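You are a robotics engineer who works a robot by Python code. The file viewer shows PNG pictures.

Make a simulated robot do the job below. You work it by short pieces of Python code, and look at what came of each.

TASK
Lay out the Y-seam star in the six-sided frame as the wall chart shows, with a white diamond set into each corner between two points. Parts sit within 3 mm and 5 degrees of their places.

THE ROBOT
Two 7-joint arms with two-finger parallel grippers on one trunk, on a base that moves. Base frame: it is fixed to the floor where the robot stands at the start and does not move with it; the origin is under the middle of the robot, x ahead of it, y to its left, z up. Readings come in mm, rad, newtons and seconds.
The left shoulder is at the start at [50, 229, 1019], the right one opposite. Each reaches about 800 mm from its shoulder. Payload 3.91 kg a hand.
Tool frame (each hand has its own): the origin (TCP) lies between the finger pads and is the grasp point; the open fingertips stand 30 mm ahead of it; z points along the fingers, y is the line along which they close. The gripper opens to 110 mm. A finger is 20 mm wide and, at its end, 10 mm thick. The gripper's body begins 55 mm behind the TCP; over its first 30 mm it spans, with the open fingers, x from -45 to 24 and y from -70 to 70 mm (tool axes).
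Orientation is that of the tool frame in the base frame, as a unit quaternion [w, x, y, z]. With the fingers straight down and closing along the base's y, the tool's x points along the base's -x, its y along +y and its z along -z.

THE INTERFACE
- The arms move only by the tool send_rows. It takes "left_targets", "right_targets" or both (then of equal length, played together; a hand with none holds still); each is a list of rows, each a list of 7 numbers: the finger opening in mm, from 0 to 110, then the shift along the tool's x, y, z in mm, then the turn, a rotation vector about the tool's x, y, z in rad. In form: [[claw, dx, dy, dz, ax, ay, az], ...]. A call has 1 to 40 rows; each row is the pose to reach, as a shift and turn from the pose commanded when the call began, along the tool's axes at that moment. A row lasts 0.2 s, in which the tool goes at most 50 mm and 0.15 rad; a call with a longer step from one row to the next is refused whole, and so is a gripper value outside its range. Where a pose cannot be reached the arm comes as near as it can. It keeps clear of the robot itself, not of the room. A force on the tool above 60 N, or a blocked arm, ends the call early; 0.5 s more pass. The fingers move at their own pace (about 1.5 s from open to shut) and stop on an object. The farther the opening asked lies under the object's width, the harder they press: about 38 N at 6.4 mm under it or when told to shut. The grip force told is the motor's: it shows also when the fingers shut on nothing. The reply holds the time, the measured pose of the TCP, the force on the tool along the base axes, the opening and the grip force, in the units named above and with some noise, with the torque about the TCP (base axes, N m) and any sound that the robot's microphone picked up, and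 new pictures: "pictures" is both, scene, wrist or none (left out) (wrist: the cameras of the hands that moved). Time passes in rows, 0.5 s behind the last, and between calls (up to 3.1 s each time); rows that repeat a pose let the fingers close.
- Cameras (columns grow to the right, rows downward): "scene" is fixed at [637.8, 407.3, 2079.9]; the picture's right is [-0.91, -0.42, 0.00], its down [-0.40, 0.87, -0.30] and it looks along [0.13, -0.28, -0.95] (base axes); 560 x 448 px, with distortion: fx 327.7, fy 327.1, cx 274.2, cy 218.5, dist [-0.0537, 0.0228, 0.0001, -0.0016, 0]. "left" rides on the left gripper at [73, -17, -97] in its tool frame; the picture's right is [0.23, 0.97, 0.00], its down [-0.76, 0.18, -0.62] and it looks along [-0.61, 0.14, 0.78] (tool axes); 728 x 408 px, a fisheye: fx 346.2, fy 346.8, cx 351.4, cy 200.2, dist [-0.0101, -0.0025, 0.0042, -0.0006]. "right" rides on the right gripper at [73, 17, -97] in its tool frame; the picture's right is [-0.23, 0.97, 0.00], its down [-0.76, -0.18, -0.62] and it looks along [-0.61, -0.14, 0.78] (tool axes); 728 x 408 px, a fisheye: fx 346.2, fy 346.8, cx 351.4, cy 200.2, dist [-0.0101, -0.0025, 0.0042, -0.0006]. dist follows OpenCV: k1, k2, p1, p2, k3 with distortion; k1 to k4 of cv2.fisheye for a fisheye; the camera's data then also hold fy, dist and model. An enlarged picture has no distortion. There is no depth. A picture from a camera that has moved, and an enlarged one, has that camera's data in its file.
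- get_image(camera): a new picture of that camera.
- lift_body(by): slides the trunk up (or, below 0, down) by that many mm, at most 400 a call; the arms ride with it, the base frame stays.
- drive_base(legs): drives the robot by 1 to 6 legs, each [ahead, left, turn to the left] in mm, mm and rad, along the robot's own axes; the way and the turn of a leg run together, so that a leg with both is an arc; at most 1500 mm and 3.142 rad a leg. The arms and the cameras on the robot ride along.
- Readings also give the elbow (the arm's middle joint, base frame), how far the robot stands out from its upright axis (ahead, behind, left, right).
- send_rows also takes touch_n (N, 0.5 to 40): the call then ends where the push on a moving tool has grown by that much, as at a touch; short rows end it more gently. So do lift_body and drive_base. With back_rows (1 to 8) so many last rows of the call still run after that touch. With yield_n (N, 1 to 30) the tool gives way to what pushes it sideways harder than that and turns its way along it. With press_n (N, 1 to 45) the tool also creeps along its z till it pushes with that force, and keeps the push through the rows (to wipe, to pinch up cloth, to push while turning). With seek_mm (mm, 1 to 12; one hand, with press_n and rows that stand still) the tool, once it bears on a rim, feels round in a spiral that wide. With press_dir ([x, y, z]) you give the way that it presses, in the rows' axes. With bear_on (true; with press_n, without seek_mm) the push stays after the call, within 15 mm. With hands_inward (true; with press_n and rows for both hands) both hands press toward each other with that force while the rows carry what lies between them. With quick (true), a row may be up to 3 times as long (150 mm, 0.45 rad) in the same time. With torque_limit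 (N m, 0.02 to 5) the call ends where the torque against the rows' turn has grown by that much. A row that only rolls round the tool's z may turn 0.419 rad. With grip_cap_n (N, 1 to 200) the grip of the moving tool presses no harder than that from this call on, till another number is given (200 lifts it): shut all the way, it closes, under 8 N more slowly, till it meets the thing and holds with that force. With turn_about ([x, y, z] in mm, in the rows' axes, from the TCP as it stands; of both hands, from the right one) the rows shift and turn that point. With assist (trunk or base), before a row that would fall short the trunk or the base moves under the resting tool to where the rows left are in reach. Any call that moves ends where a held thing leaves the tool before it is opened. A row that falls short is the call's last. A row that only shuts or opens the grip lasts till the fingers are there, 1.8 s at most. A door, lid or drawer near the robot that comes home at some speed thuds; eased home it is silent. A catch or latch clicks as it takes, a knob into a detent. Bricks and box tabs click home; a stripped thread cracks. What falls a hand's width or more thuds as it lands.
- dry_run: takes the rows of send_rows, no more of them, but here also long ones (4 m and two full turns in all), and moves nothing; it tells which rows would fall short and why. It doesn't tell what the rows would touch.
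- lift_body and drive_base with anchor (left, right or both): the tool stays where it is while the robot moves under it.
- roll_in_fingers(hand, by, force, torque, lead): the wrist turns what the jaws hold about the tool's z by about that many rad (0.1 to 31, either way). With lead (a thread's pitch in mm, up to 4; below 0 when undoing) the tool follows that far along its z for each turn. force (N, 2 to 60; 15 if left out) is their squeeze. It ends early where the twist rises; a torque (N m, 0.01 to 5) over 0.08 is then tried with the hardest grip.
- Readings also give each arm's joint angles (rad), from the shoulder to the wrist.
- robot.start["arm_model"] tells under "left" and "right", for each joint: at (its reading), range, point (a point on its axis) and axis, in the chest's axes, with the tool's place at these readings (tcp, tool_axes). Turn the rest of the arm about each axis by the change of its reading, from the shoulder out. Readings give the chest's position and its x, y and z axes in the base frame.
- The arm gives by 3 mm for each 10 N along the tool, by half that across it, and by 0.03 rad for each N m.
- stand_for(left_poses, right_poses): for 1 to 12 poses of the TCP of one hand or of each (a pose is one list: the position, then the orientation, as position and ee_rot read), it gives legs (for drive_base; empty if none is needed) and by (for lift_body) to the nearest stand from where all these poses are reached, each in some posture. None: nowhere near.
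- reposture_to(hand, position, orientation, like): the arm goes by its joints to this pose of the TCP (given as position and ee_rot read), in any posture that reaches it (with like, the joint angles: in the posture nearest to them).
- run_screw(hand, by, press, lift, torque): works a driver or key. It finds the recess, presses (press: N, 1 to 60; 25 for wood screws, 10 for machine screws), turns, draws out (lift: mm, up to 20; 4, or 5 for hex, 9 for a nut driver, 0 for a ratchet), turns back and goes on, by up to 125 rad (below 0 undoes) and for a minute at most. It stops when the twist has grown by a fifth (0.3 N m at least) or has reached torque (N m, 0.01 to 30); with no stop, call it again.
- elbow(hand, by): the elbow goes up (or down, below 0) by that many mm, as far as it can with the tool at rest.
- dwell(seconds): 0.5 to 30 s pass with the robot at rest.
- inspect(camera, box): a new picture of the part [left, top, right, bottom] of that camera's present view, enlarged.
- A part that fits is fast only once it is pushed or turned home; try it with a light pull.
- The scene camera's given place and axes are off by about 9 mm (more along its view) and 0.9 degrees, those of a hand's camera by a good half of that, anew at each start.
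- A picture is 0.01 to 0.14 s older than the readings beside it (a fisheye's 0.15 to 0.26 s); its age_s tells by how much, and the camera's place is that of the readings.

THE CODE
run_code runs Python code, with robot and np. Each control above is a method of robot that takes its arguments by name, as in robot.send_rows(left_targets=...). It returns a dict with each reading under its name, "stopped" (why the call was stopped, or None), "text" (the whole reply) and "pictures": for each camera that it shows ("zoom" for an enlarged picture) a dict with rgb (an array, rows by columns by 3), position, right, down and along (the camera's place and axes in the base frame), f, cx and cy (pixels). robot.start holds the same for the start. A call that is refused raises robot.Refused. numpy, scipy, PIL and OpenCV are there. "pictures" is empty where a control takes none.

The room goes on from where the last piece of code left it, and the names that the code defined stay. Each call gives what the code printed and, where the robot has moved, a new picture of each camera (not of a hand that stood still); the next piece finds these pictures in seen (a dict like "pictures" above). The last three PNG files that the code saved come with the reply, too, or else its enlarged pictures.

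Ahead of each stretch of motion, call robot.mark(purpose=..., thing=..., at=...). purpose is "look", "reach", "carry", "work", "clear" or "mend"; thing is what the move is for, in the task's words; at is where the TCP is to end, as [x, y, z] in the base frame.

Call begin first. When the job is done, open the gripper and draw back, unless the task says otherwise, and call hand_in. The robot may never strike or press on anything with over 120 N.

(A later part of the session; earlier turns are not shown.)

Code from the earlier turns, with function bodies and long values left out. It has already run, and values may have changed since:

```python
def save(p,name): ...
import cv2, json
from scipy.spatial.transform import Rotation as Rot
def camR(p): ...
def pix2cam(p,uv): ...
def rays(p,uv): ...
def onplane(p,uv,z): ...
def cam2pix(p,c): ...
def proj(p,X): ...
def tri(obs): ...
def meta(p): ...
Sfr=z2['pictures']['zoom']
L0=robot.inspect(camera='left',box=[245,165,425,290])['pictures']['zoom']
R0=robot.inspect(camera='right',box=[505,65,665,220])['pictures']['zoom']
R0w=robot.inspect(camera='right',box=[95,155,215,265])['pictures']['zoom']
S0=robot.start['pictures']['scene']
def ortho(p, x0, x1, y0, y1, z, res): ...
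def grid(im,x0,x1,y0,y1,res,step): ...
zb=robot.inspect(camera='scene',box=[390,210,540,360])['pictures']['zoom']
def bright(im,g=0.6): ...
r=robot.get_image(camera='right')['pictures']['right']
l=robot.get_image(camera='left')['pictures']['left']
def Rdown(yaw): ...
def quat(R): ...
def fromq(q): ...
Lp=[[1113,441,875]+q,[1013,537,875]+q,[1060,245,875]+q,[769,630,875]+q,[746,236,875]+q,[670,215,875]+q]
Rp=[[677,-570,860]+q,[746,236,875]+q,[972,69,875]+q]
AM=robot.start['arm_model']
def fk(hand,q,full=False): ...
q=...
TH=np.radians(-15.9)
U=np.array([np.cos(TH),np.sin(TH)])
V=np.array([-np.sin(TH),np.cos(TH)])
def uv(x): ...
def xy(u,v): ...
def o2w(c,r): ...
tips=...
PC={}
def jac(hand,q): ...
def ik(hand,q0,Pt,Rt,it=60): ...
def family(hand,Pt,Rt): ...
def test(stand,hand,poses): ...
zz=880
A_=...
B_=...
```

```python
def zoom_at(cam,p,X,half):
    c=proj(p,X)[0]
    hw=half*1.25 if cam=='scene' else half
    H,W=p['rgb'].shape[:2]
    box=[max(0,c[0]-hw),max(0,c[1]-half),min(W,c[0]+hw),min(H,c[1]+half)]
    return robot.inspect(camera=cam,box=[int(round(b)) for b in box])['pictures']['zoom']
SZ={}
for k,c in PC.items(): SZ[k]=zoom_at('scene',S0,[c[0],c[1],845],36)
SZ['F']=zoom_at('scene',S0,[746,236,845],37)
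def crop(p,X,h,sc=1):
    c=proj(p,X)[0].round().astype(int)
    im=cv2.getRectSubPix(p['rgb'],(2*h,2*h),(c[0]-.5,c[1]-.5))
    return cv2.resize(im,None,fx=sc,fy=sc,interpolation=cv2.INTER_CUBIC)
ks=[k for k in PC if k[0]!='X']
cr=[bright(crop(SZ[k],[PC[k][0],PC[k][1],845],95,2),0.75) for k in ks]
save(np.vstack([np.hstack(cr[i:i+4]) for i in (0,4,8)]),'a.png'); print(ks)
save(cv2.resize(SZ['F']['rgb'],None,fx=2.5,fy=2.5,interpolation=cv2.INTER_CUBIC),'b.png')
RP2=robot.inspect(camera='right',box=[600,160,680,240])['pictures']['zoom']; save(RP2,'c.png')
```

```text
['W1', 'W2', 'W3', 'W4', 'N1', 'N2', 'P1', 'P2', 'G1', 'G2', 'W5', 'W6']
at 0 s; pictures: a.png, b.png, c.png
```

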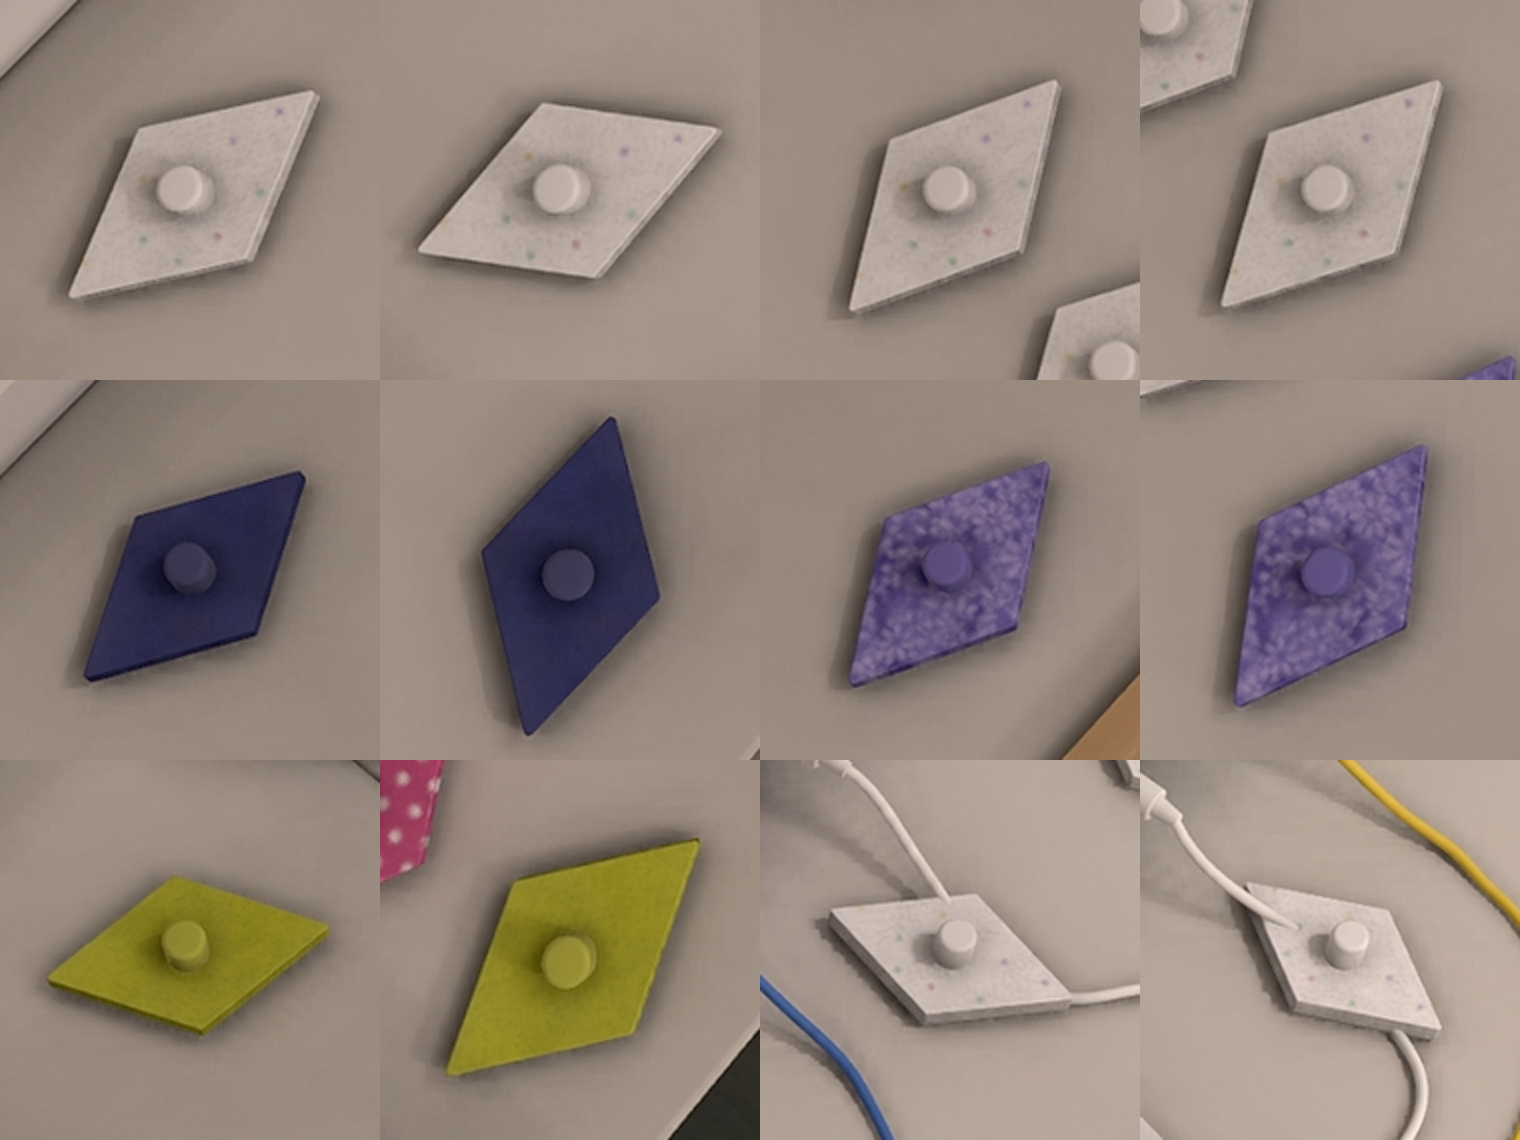

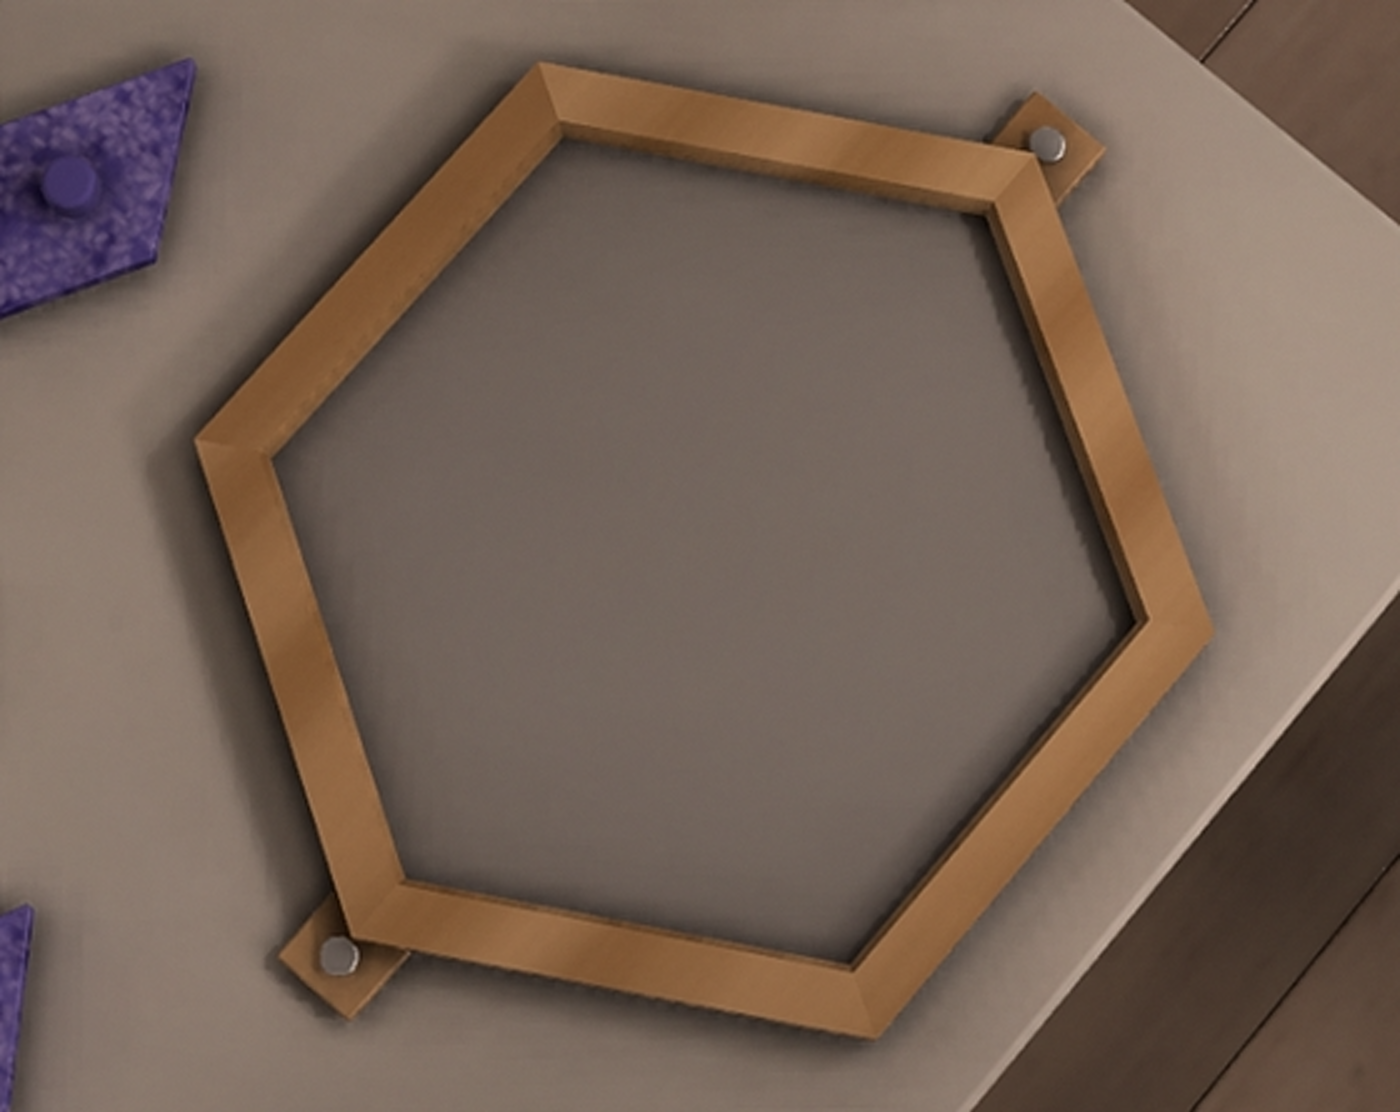

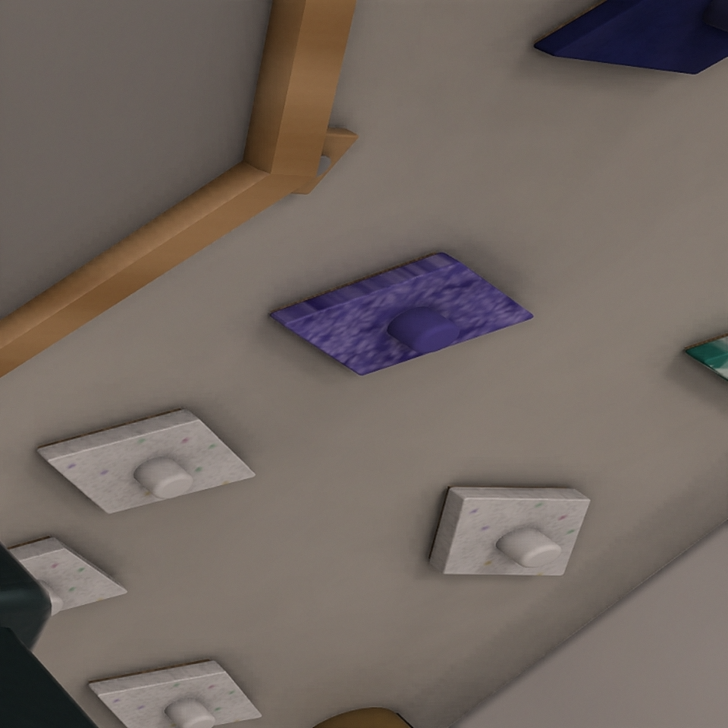

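```python
def Rtool(yaw,tilt=0): return Rot.from_euler('z',yaw)*Rot.from_euler('y',-tilt)*Rot.from_quat([0,1,0,0])
print(Rtool(0,0.2).as_matrix())
def test2(stand,hand,poses):
    u,v,h,zc=stand; Rb=Rot.from_euler('z',np.radians(h)).as_matrix(); o=np.array([u,v,zc])
    print('stand',stand,'shoulder',(o+Rb@np.array(AM[hand]['point'][1])).round())
    for n,(pu,pv,yw,tl) in poses.items():
        Rt=Rtool(np.radians(yw),np.radians(tl)).as_matrix(); P=np.array([pu,pv,858])-22*Rt[:,2]
        Pb=Rb.T@(P-o); Rtb=Rb.T@Rt
        s=robot.stand_for(**{hand+'_poses':[list(map(float,Pb+[0.5,0,1019.4]))+quat(Rot.from_matrix(Rtb))]})
        F=family(hand,Pb,Rtb)
        if not F: print('  ',n,'NONE',s['legs'],s['by']); continue
        b=max(F,key=lambda f:f[2]); E=np.array([o+Rb@f[1] for f in F])
        print('  ',n,s['legs'],s['by'],'margin %.2f'%b[2],'q',b[0].round(2),'elbow',(o+Rb@b[1]).round(),'v max',E[:,1].max().round())
LP={'N2':(588,652,15,0),'f':(605,431,78,0),'G2':(569,817,85,0),'b':(701,431,3,0),'P2':(717,651,10,0),'fl':(629,473,33,0),'P1':(837,466,5,0),'br':(677,389,34,0),
'N1':(952,526,15,14),'bl':(677,473,-10,14),'G1':(915,333,5,10),'fr':(629,389,13,10),'W1':(952,729,30,20),'w330':(725,389,8,20),'W2':(826,793,70,0),'w90':(653,514,8,0),'W3':(875,600,20,0),'w30':(725,473,49,0),'W4':(798,606,40,0),'w150':(581,473,13,0),'w210':(581,389,72,0)}
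RP={'W5':(813,-225,-35,0),'w210':(581,389,67,0),'w150':(581,473,8,0),'W6':(810,-360,-50,14),'w270':(653,348,-49,14)}
test2((290,268,0,1019),'left',LP); test2((290,268,0,1019),'right',RP)
```

```text
[[-0.98   0.     0.199]
 [ 0.     1.     0.   ]
 [-0.199  0.    -0.98 ]]
stand (290, 268, 0, 1019) shoulder [ 340.  497. 1019.]
   N2 [] 0.0 margin 0.25 q [ 0.38  1.87 -0.34  2.26 -1.32  1.43 -2.32] elbow [ 326.  795. 1106.] v max 808.0
   f [] 0.0 margin 0.18 q [ 2.45  0.7  -2.32  2.33 -1.13  1.09 -0.5 ] elbow [ 509.  684. 1200.] v max 726.0
   G2 [] 0.0 margin 0.57 q [ 0.79  1.98 -0.89  1.86 -1.31  1.44 -1.69] elbow [ 272.  788. 1104.] v max 801.0
   b [] 0.0 margin 0.54 q [ 2.04  0.74 -1.96  1.97 -1.28  1.38 -1.95] elbow [ 560.  692. 1121.] v max 702.0
   P2 [] 0.0 margin 0.45 q [ 2.1   1.23 -2.06  1.8  -1.4   1.55 -2.44] elbow [ 447.  784. 1071.] v max 787.0
   fl [] 0.0 margin 0.25 q [ 2.33  0.9  -2.23  2.27 -1.24  1.28 -1.4 ] elbow [ 497.  731. 1151.] v max 751.0
   P1 [[75.0, 0.0, 0.0]] 0.0 margin 0.58 q [ 1.93  0.56 -1.99  1.35 -1.23  1.43 -2.35] elbow [ 599.  646. 1106.] v max 656.0
   br [] 0.0 margin 0.49 q [ 2.08  0.62 -1.99  2.02 -1.23  1.31 -1.28] elbow [ 573.  662. 1141.] v max 677.0
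   N1 [[75.0, 0.0, 0.0]] 0.0 margin 0.57 q [ 1.7   0.48 -1.68  0.92 -1.61  1.41 -2.43] elbow [ 622.  622. 1053.] v max 622.0
   bl [] 0.0 margin 0.23 q [ 2.32  0.94 -2.24  2.28 -1.49  1.16 -2.09] elbow [ 491.  739. 1142.] v max 757.0
   G1 [[75.0, -75.0, 0.0]] 0.0 margin 0.54 q [ 1.72  0.14 -1.7   0.91 -1.53  1.46 -2.29] elbow [ 647.  522. 1061.] v max 523.0
   fr [] 0.0 margin 0.20 q [ 2.52  0.42 -2.35  2.31 -1.2   0.9  -1.45] elbow [ 519.  610. 1246.] v max 681.0
   W1 [[75.0, 75.0, 0.0]] 0.0 margin 0.43 q [ 1.72  0.69 -1.78  0.73 -1.6   1.28 -2.57] elbow [ 589.  680. 1052.] v max 681.0
   w330 [] 0.0 margin 0.41 q [ 2.22  0.54 -2.15  2.11 -1.56  1.13 -1.52] elbow [ 566.  641. 1176.] v max 673.0
   W2 [[75.0, 75.0, 0.0]] 0.0 margin 0.47 q [ 1.92  0.93 -2.1   0.86 -1.26  1.53 -2.05] elbow [ 531.  735. 1077.] v max 741.0
   w90 [] 0.0 margin 0.33 q [ 2.29  1.02 -2.22  2.18 -1.28  1.36 -1.99] elbow [ 480.  753. 1126.] v max 767.0
   W3 [[75.0, 0.0, 0.0]] 0.0 margin 0.52 q [ 1.9   0.67 -2.04  1.06 -1.22  1.48 -2.48] elbow [ 584.  674. 1092.] v max 683.0
   w30 [] 0.0 margin 0.57 q [ 1.99  0.83 -1.93  1.89 -1.32  1.44 -1.29] elbow [ 547.  713. 1104.] v max 720.0
   W4 [] 0.0 margin 0.51 q [ 2.01  0.92 -2.05  1.5  -1.3   1.47 -1.94] elbow [ 527.  733. 1096.] v max 741.0
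   w150 [] 0.0 margin 0.07 q [ 2.58  0.86 -2.45  2.44 -1.17  1.14 -1.71] elbow [ 466.  724. 1189.] v max 762.0
   w210 [] 0.0 margin 0.15 q [ 2.59  0.42 -2.39  2.36 -0.94  0.86 -0.58] elbow [ 504.  611. 1257.] v max 690.0
stand (290, 268, 0, 1019) shoulder [ 340.   39. 1019.]
   W5 [[75.0, 0.0, 0.0]] 0.0 margin 0.47 q [ 1.97  0.99 -2.1   1.08 -1.29  1.51 -2.51] elbow [ 513. -211. 1082.] v max -193.0
   w210 [] 0.0 margin 0.29 q [ 1.78 -0.11 -1.57  1.72 -1.37  1.52 -2.48] elbow [ 639.   94. 1083.] v max 152.0
   w150 NONE [[0.0, 75.0, 0.0]] 0.0
   W6 [[75.0, -75.0, 0.0]] 0.0 margin 0.50 q [ 1.84  1.11 -1.88  0.89 -1.58  1.4  -2.5 ] elbow [ 490. -230. 1054.] v max -177.0
   w270 [] 0.0 margin 0.31 q [ 1.78 -0.09 -1.62  1.63 -1.5   1.7  -0.58] elbow [ 640.   87. 1082.] v max 172.0
at 0 s; pictures: scene
```

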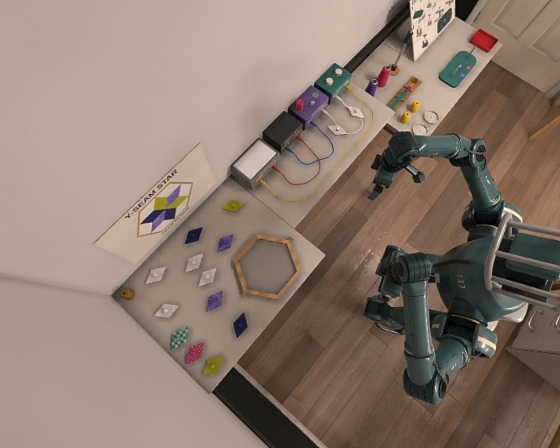

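```python
def relrow(P0,R0_,P,R,claw):
    return [float(claw)]+[float(a) for a in R0_.inv().apply(np.array(P)-P0)]+[float(a) for a in (R0_.inv()*R).as_rotvec()]
def test3(stand,hand,poses):
    u,v,h,zc=stand; Rb=Rot.from_euler('z',np.radians(h)).as_matrix(); o=np.array([u,v,zc])
    P0=np.array(robot.start[hand+'_position']); Q0=fromq(robot.start[hand+'_ee_rot'])
    for n,(pu,pv,yw,tl) in poses.items():
        Rt=Rtool(np.radians(yw),np.radians(tl)).as_matrix(); P=np.array([pu,pv,858])-22*Rt[:,2]
        Pb=Rb.T@(P-o)+[0.5,0,1019.4]; Rtb=Rot.from_matrix(Rb.T@Rt)
        s=robot.dry_run(**{hand+'_targets':[relrow(P0,Q0,Pb+[0,0,50],Rtb,40),relrow(P0,Q0,Pb,Rtb,40)]})
        print(hand,n,s['text'].replace('\n',' | '))
LP['w150t']=(581,473,13,-10); LP['W4t']=(798,606,40,-10)
test3((290,268,0,1019),'left',LP); test3((290,268,0,1019),'right',RP)
```

```text
left N2 every row is in reach
left f every row is in reach
left G2 left hand would fall short: row 1, 2 (row 1: joint 1, 6 at its end (1 is at the shoulder); short by 165.0 mm and 0.541 rad; another posture of the arm reaches the last pose; with assist the robot looks for a place from which the rows are in reach)
left b every row is in reach
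left P2 every row is in reach
left fl every row is in reach
left P1 every row is in reach
left br every row is in reach
left N1 every row is in reach
left bl every row is in reach
left G1 every row is in reach
left fr every row is in reach
left W1 every row is in reach
left w330 every row is in reach
left W2 every row is in reach
left w90 every row is in reach
left W3 every row is in reach
left w30 every row is in reach
left W4 every row is in reach
left w150 every row is in reach
left w210 every row is in reach
left w150t every row is in reach
left W4t every row is in reach
right W5 every row is in reach
right w210 every row is in reach
right w150 right hand would fall short: row 1, 2 (row 1: the arm would meet the other arm; short by 193.0 mm and 0.07 rad; another posture of the arm reaches the last pose; with assist the robot looks for a place from which the rows are in reach)
right W6 every row is in reach
right w270 right hand would fall short: row 1, 2 (row 1: the arm would meet the other arm; short by 71.0 mm and 0.175 rad; another posture of the arm reaches the last pose; with assist the robot looks for a place from which the rows are in reach)
at 0 s; pictures: scene
```

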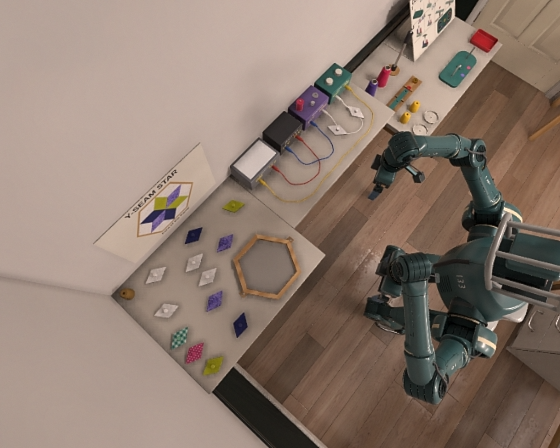

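```python
V0={'left':dict(hand='left',full=robot.start['pictures']['left'],tiles=[L0]),'right':dict(hand='right',full=robot.start['pictures']['right'],tiles=[R0,R0w,RP2])}
print(uv(onplane(L0,[(172,0)],838)[0]),uv(onplane(L0,[(727,238)],838)[0]))
D=xy(283,268); d=Rot.from_euler('z',-TH/2).apply([D[0],D[1],0])/np.sinc(TH/2/np.pi)
e=Rot.from_euler('z',TH).apply([378.6,175,1171.7])+[D[0],D[1],0]
robot.mark(purpose='reach',thing='diamonds and six-sided frame on the table',at=[float(a) for a in e])
r=robot.drive_base(legs=[[float(d[0]),float(d[1]),float(TH)]]); print(r['text']); last=r
```

```text
[493.682 264.688] [484.703 505.202]
time: 2.8
left_position: [760.0, 243.1, 1171.6]
left_ee_rot: [0.001, 0.14, 0.99, 0.0]
left_force: [0.5, -1.3, -0.9]
left_torque: [0.01, 0.05, -0.02]
left_finger_gap: 110.1
left_grasp_force: 0.1
left_joint angles: [2.447, 0.613, -1.674, 1.485, -0.855, 2.011, -2.142]
left_elbow: [667.9, 494.5, 1224.8]
right_position: [785.4, -61.6, 1176.0]
right_ee_rot: [0.0, 0.141, 0.99, 0.0]
right_force: [-0.9, -0.5, -0.1]
right_torque: [0.02, 0.04, 0.01]
right_finger_gap: 109.9
right_grasp_force: 0.1
right_joint angles: [2.33, 0.202, -1.787, 0.857, -0.953, 2.011, -2.428]
right_elbow: [536.9, -156.8, 1226.7]
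trunk travel left (down, up): [-239.0, 264.0]
robot x, y, heading: [345.3, 181.4, -0.281]
stands out: [537.0, 295.0, 457.0, 341.0]
chest position: [348.2, 180.2, 1019.7]
chest axes: [[0.9606, -0.278, -0.0002], [0.278, 0.9606, -0.0001], [0.0003, 0.0, 1.0]]
at 3 s; pictures: scene, right, left
```

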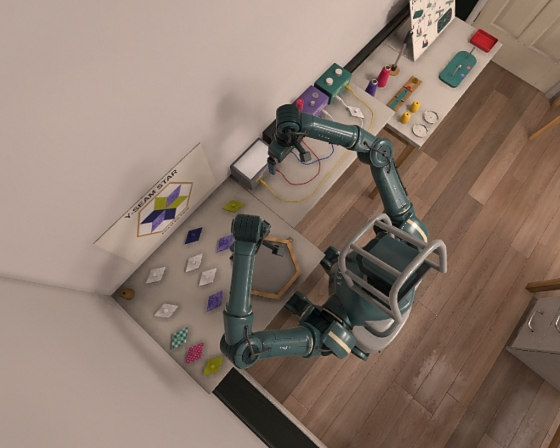

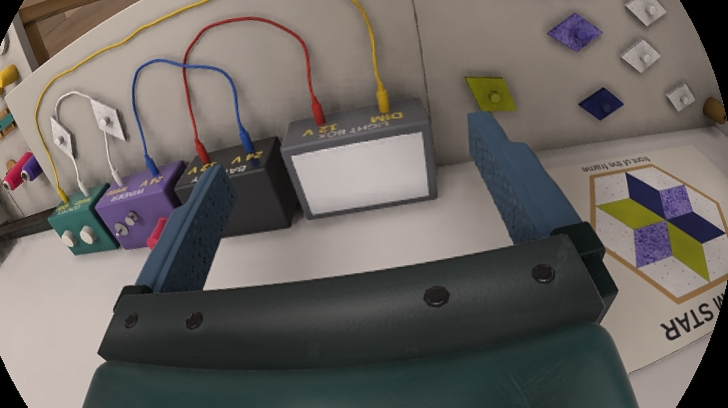

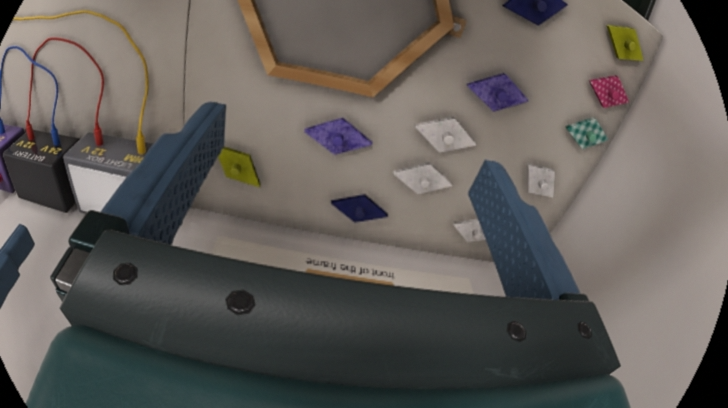

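```python
Lf=seen['left']; Rf=seen['right']
def tile(cam,cu,cv,h):
    box=[int(round(b)) for b in (max(0,cu-h),max(0,cv-h),min(728,cu+h),min(408,cv+h))]
    return robot.inspect(camera=cam,box=box)['pictures']['zoom']
L1F=robot.inspect(camera='left',box=[230,0,475,160])['pictures']['zoom']
L1={k:tile('left',*proj(Lf,[PC[k][0],PC[k][1],850])[0],50) for k in ['P1','P2','W4','W3','N1','G1','W2','G2']}
R1={k:tile('right',*proj(Rf,[PC[k][0],PC[k][1],850])[0],45) for k in ['P1','W4','W3','N1','G1','W1','W5','W6']}
save(bright(L1F['rgb'],0.75),'a.png')
def sheet(ims,n,sz):
    ims=[cv2.resize(i,(sz,sz),interpolation=cv2.INTER_AREA) for i in ims]
    while len(ims)%n: ims.append(np.zeros_like(ims[0]))
    return np.vstack([np.hstack(ims[i:i+n]) for i in range(0,len(ims),n)])
save(sheet([bright(t['rgb'],0.75) for t in L1.values()],4,485),'b.png')
save(sheet([bright(t['rgb'],0.75) for t in R1.values()],4,485),'c.png')
print([t['f'] for t in L1.values()],[t['f'] for t in R1.values()],meta(Lf),meta(L1F))
```

```text
[2432.1, 1868.7, 2229.1, 2368.4, 2465.1, 2208.0, 1786.7, 875.6] [1207.9, 446.0, 830.9, 1255.3, 2021.6, 373.0, 1511.6, 1199.0] {'position': array([ 683.3,  248.2, 1267.6]), 'right': array([0.052, 0.999, 0.001]), 'down': array([ 0.78 , -0.041,  0.624]), 'along': array([ 0.623, -0.032, -0.781]), 'f': 346.2, 'cx': 351.4, 'cy': 200.2, 'fy': 346.8, 'dist': array([-0.01 , -0.003,  0.004, -0.001]), 'model': 'fisheye', 'age_s': 0.242} {'position': array([ 683.3,  248.2, 1267.6]), 'right': array([0.052, 0.999, 0.001]), 'down': array([ 0.78 , -0.041,  0.624]), 'along': array([ 0.623, -0.032, -0.781]), 'f': 860.8, 'cx': 360.2, 'cy': 711.3, 'age_s': 0.242}
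at 3 s; pictures: a.png, b.png, c.png
```

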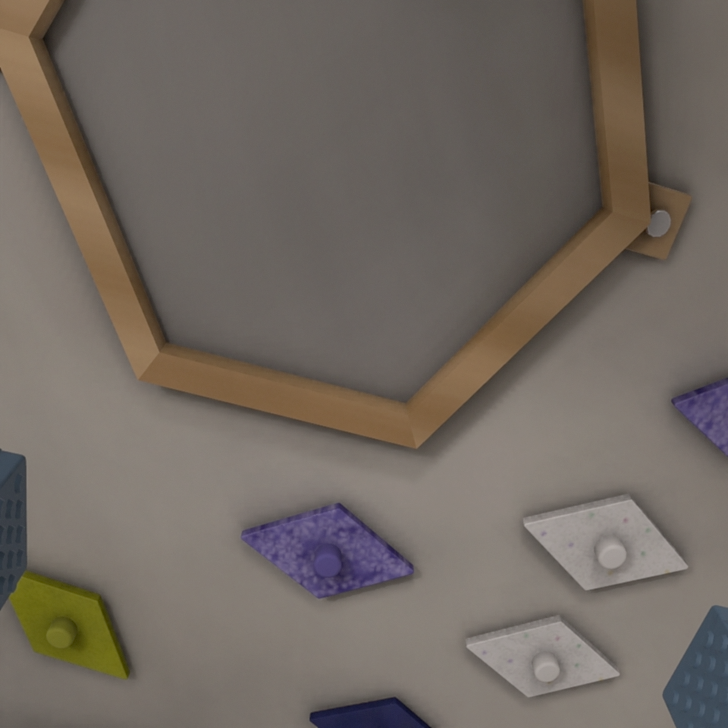

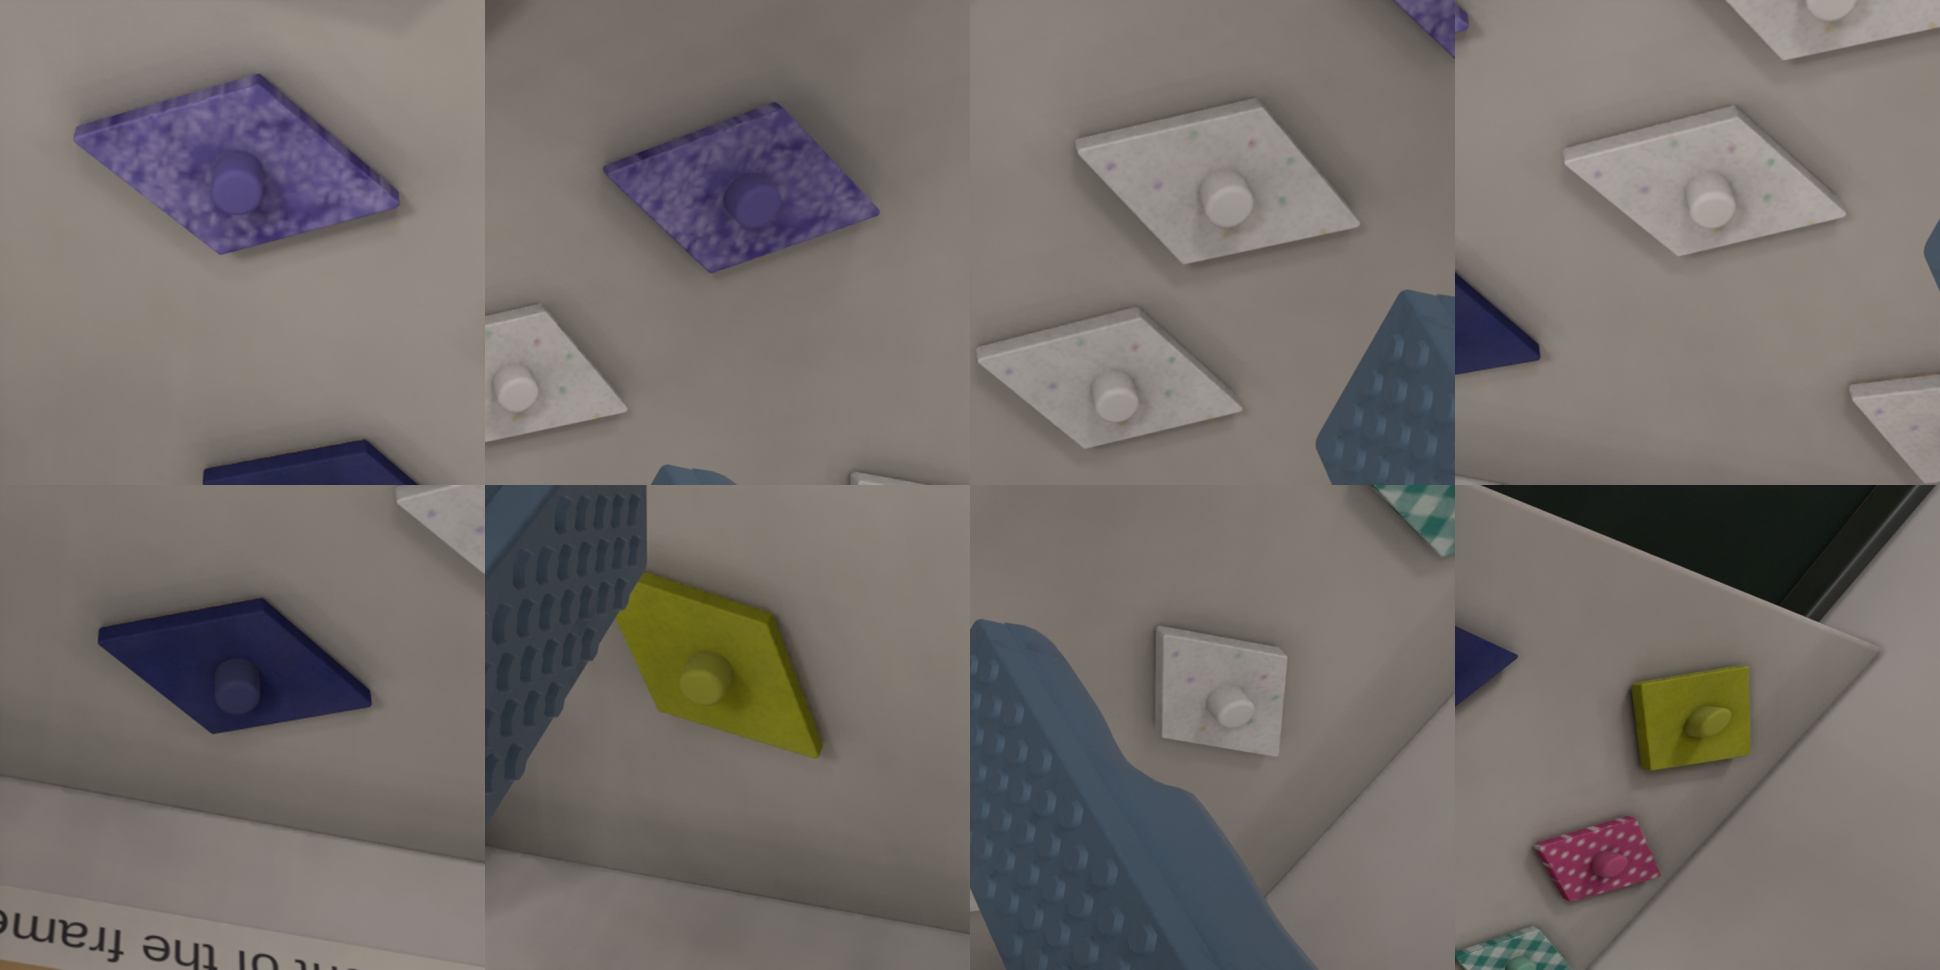

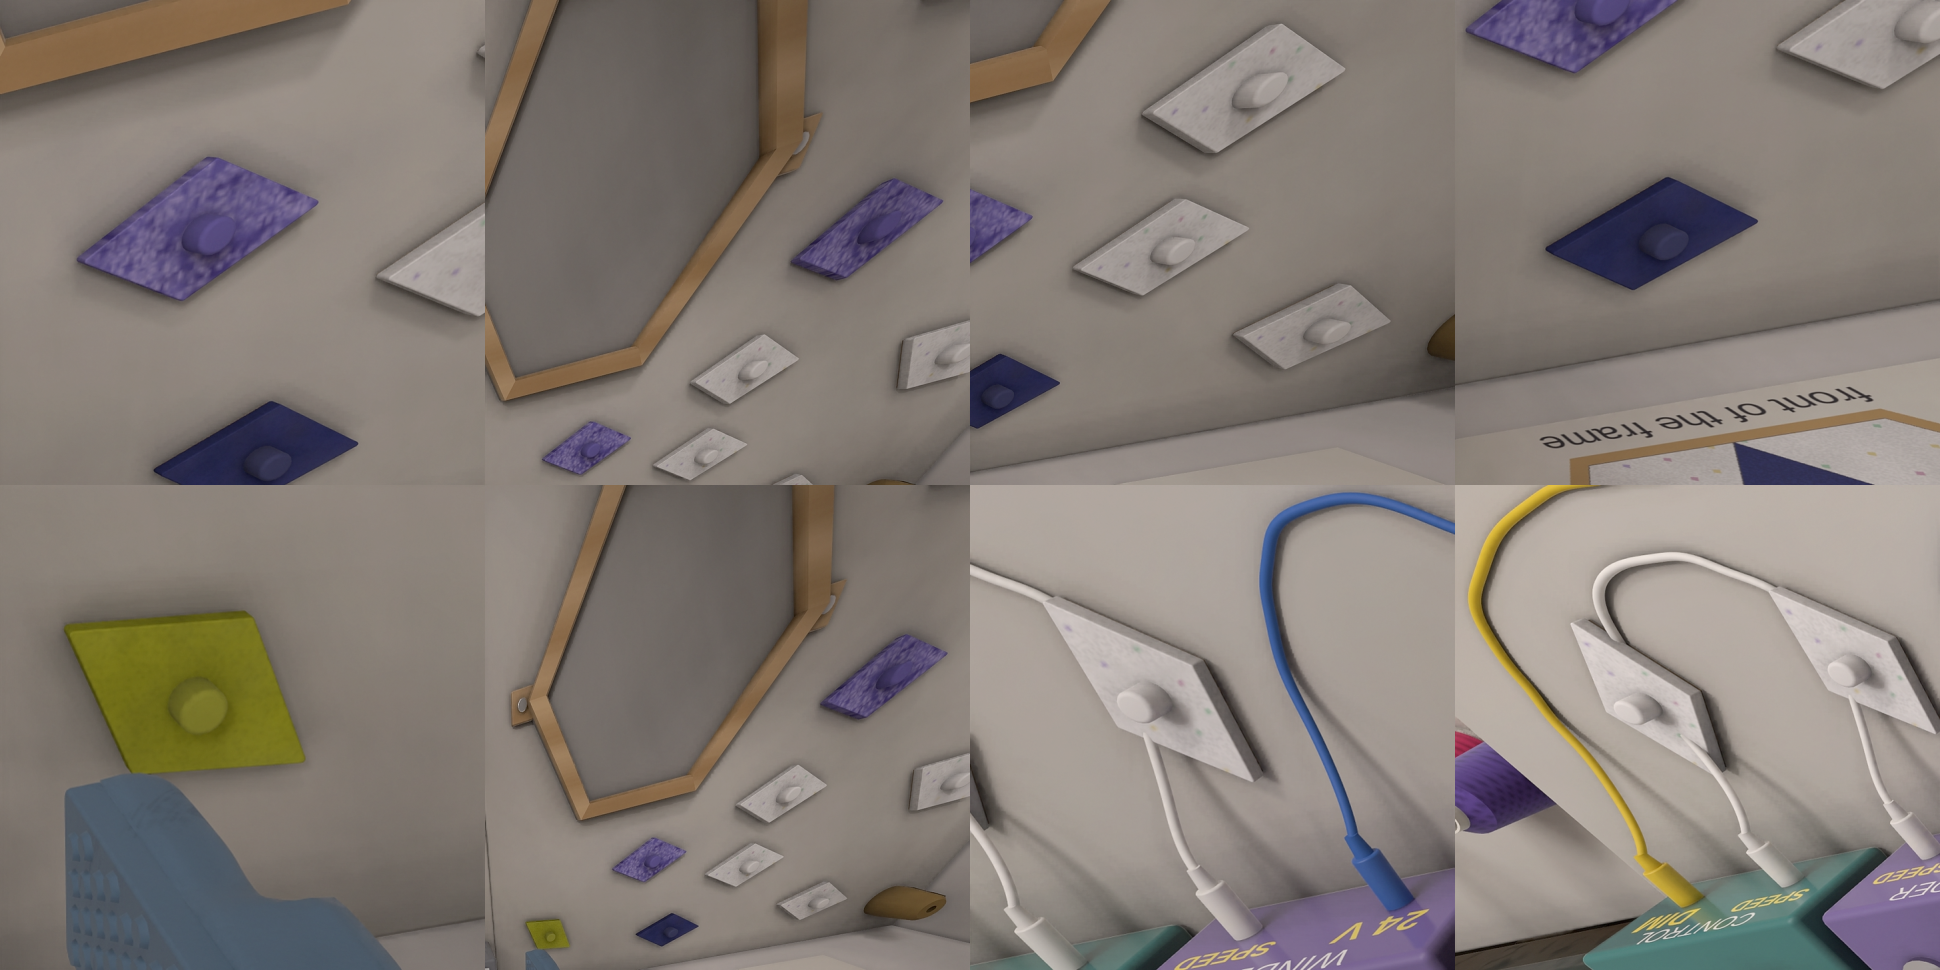

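```python
def rv(v): return cv2.Rodrigues(np.array(v,float))[0]
def orth(R): u,_,vt=np.linalg.svd(R); return u@vt
PAR={'c_scene':np.zeros(6),'c_left':np.zeros(6),'c_right':np.zeros(6),'F':np.array([740,238,TH]),'Fd':np.array([97.,111.]),'Fz':np.array([2.,14.]),
     'zt':np.array([838.]),'zt2':np.array([838.]),'pd':np.array([23.5,8.]),'bev':np.array([0.6])}
PRI={'c_scene':(np.zeros(6),np.array([.012]*3+[6,6,10])),'c_left':(np.zeros(6),np.array([.007]*3+[3.5,3.5,5])),'c_right':(np.zeros(6),np.array([.007]*3+[3.5,3.5,5])),
     'Fz':(np.array([2.,14]),np.array([2.,3])),'pd':(np.array([23.5,8]),np.array([1.,2])),'bev':(np.array([.6]),np.array([.4])),'zt2':(np.array([838.]),np.array([40.]))}
OBJ={}
for k,c in PC.items():
    PAR[k]=c.copy(); PRI[k]=(c.copy(),np.array([30,30,.1])); OBJ[k]='zt2' if k in('W5','W6') else 'zt'
VIEWS={}
def addview(vid,cam,full,tiles):
    VIEWS[vid]=dict(id=vid,cam=cam,full=full,R=orth(camR(full)),p=np.array(full['position'],float),tiles=list(tiles),obs=[],pts=[])
    if cam!='scene':
        PAR['v_'+vid]=np.zeros(6); PRI['v_'+vid]=(np.zeros(6),np.array([.001]*3+[.4]*3))
    return VIEWS[vid]
def campose(vw,par=None):
    par=par or PAR; c=par['c_'+vw['cam']]; R=vw['R']@rv(c[:3]); p=vw['p']+vw['R']@c[3:]
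    v=par.get('v_'+vw['id'])
    if v is not None: R=rv(v[:3])@R; p=p+v[3:]
    return R,p
def fixed(vw,t):
    R,p=campose(vw); d=dict(t); d.update(position=p,right=R[:,0],down=R[:,1],along=R[:,2]); return d
def objpose(k,par=None):
    par=par or PAR; v=par[k]; s=OBJ[k]
    if s=='free': return rv([v[4],v[5],0])@rv([0,0,v[2]]),np.array([v[0],v[1],v[3]])
    z=par['zt'][0]+par['Fz'][0] if s=='floor' else par[s][0]
    return rv([0,0,v[2]]),np.array([v[0],v[1],z])
def fcorner(i,which,lvl,par=None):
    par=par or PAR; F=par['F']; a=F[2]+np.radians(30+60*i); r=par['Fd'][which]/np.cos(np.pi/6)
    return np.array([F[0]+r*np.cos(a),F[1]+r*np.sin(a),par['zt'][0]+par['Fz'][lvl]])
def knobtop(k,par=None):
    par=par or PAR; R,p=objpose(k,par); return p+R[:,2]*(par['pd'][1]+par['kh'][0])
PAR['kh']=np.array([16.]); PRI['kh']=(np.array([16.]),np.array([3.]))
addview('S0','scene',S0,list(SZ.values())); addview('L0','left',V0['left']['full'],[L0]); addview('R0','right',V0['right']['full'],[R0,R0w,RP2])
addview('L1','left',Lf,[L1F]+list(L1.values())); addview('R1','right',Rf,list(R1.values()))
def addpt(vid,t,px,what): VIEWS[vid]['pts'].append((pix2cam(t,px)[0],what))
# corners: 0 back-left,1 left,2 front-left,3 front-right,4 right,5 back-right
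for i,px in enumerate([(195,438),(353,938),(877,1038),(1212,633),(1036,156),(540,62)]): addpt('S0',SZ['F'],(np.array(px)+.5)/2.5-.5,('F',i,1,1))
for i,px in {2:(328,368),1:(180,340),3:(424,253)}.items(): addpt('S0',Sfr,px,('F',i,0,1))
for i,px in {4:(144,341),3:(385,231),2:(633,343)}.items(): addpt('L0',L0,px,('F',i,0,1))
for i,px in {4:(104,327),2:(671,329),1:(641,543)}.items(): addpt('L0',L0,px,('F',i,1,1))
for i,px in {4:(100,432),3:(293,266),2:(507,281)}.items(): addpt('R0',R0,px,('F',i,0,1))
for i,px in {2:(544,256),1:(499,460),0:(280,596)}.items(): addpt('R0',R0,px,('F',i,1,1))
for i,px in {5:(139,379),0:(417,448),1:(652,224)}.items(): addpt('L1',L1F,px,('F',i,1,1))
for i,px in {4:(44,37),5:(168,343),0:(407,402),1:(603,207)}.items(): addpt('L1',L1F,px,('F',i,0,0))
s=728/485
def sp(px): return (np.array(px)%485+.5)*s-.5
for k,px in {'P1':(237,189),'P2':(758,206),'W4':(1228,203),'W3':(1712,207),'N1':(237,692),'G1':(703,684),'W2':(1235,711),'G2':(1715,719)}.items(): addpt('L1',L1[k],sp(px),('K',k))
for t,k,px in [('P1','P1',(214,236)),('W3','W4',(1266,89)),('W3','W3',(1178,251)),('W3','W1',(1334,332)),('N1','N1',(1669,245)),('G1','G1',(202,709)),('W5','W5',(1136,707)),('W6','W6',(1628,711))]: addpt('R1',R1[t],sp(px),('K',k))
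for i,px in {5:(504,401),0:(642,365)}.items(): addpt('R1',R1['W4'],sp(px),('F',i,1,1))
for k,px in {'W4':(173,484),'W2':(541,552),'P2':(437,334)}.items(): addpt('R0',RP2,px,('K',k))
addpt('R0',R0w,(226,331),('K','W6'))
for k,px in zip(ks,[(180,189),(556,189),(946,188),(1325,188),(186,565),(566,574),(944,563),(1325,571),(183,941),(566,962),(958,939),(1351,938)]):
    c=proj(SZ[k],[PC[k][0],PC[k][1],845])[0].round(); addpt('S0',SZ[k],c-95+(np.array(px)%380+.5)/2-.5,('K',k))
def ptres(vw,par):
    R,p=campose(vw,par); out=[]
    for d,w in vw['pts']:
        X=fcorner(*w[1:],par=par) if w[0]=='F' else knobtop(w[1],par)
        out.append(np.cross(R@d,X-p)/0.7)
    return np.concatenate(out) if out else np.zeros(0)
def edgeres(vw,par): return np.zeros(0)
def solve(keys,vids,verbose=True):
    sizes=[len(PAR[k]) for k in keys]; off=np.r_[0,np.cumsum(sizes)]
    def unpack(x):
        par=dict(PAR)
        for k,a,b in zip(keys,off[:-1],off[1:]): par[k]=x[a:b]
        return par
    def vres(v,par): return np.r_[ptres(VIEWS[v],par),edgeres(VIEWS[v],par)]
    def deps(v):
        vw=VIEWS[v]; o={w[1] for _,w in vw['pts'] if w[0]=='K'}|{e['obj'] for e in vw['obs']}
        return [i for k,a,b in zip(keys,off[:-1],off[1:]) for i in range(a,b) if (k in o or k in('c_'+vw['cam'],'v_'+v) or (k not in OBJ and k[:2] not in('c_','v_')))]
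    D={v:deps(v) for v in vids}
    x=np.concatenate([PAR[k] for k in keys]).astype(float)
    mu=np.concatenate([PRI[k][0] if k in PRI else PAR[k] for k in keys]); w0=np.concatenate([1/PRI[k][1]**2 if k in PRI else np.full(len(PAR[k]),1e-6) for k in keys])
    for it in range(25):
        H=np.diag(w0); g=w0*(x-mu); rms={}
        for v in vids:
            r0=vres(v,unpack(x))
            if not len(r0): continue
            J=np.zeros((len(r0),len(D[v])))
            for j,i in enumerate(D[v]):
                x2=x.copy(); x2[i]+=1e-5; J[:,j]=(vres(v,unpack(x2))-r0)/1e-5
            w=1/np.maximum(1,np.abs(r0)/1.5) if it<4 else 1/(1+(r0/2.5)**2)
            H[np.ix_(D[v],D[v])]+=J.T@(J*w[:,None]); g[D[v]]+=J.T@(w*r0); rms[v]=round(float(np.sqrt(np.mean(r0**2))),2)
        dx=-np.linalg.solve(H,g); x+=dx
        if it>4 and dx@H@dx<1e-2: break
    PAR.update(unpack(x)); sd=np.sqrt(np.diag(np.linalg.inv(H)))
    SD={k:sd[a:b] for k,a,b in zip(keys,off[:-1],off[1:])}
    if verbose: print('rms',rms)
    return SD
GL=['c_scene','c_left','c_right','F','Fd','Fz','zt','zt2','pd','kh','bev']
def report(SD,keys):
    for k in keys: print(k,PAR[k],'+-',SD[k])
SD=solve(list(PAR),list(VIEWS)); report(SD,GL)
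```

```text
rms {'S0': 0.45, 'L0': 0.48, 'R0': 0.64, 'L1': 0.43, 'R1': 0.35}
c_scene [ -0.001   0.023   0.01   -0.403   3.878 -10.711] +- [0.004 0.004 0.003 4.669 4.76  4.338]
c_left [ 0.003 -0.005 -0.004 -3.406  2.443  6.863] +- [0.003 0.003 0.003 2.567 2.544 3.156]
c_right [ 0.005 -0.004 -0.002  2.747 -0.971 -2.024] +- [0.003 0.002 0.003 2.117 2.472 3.106]
F [719.139 231.343  -0.297] +- [2.673 2.644 0.003]
Fd [ 97.486 112.091] +- [0.341 0.351]
Fz [ 2.015 16.956] +- [1.639 1.749]
zt [854.3] +- [3.631]
zt2 [852.474] +- [4.661]
pd [23.5    6.708] +- [1.    1.754]
kh [13.093] +- [2.078]
bev [0.6] +- [0.4]
at 3 s; pictures: none, as the robot has not moved
```

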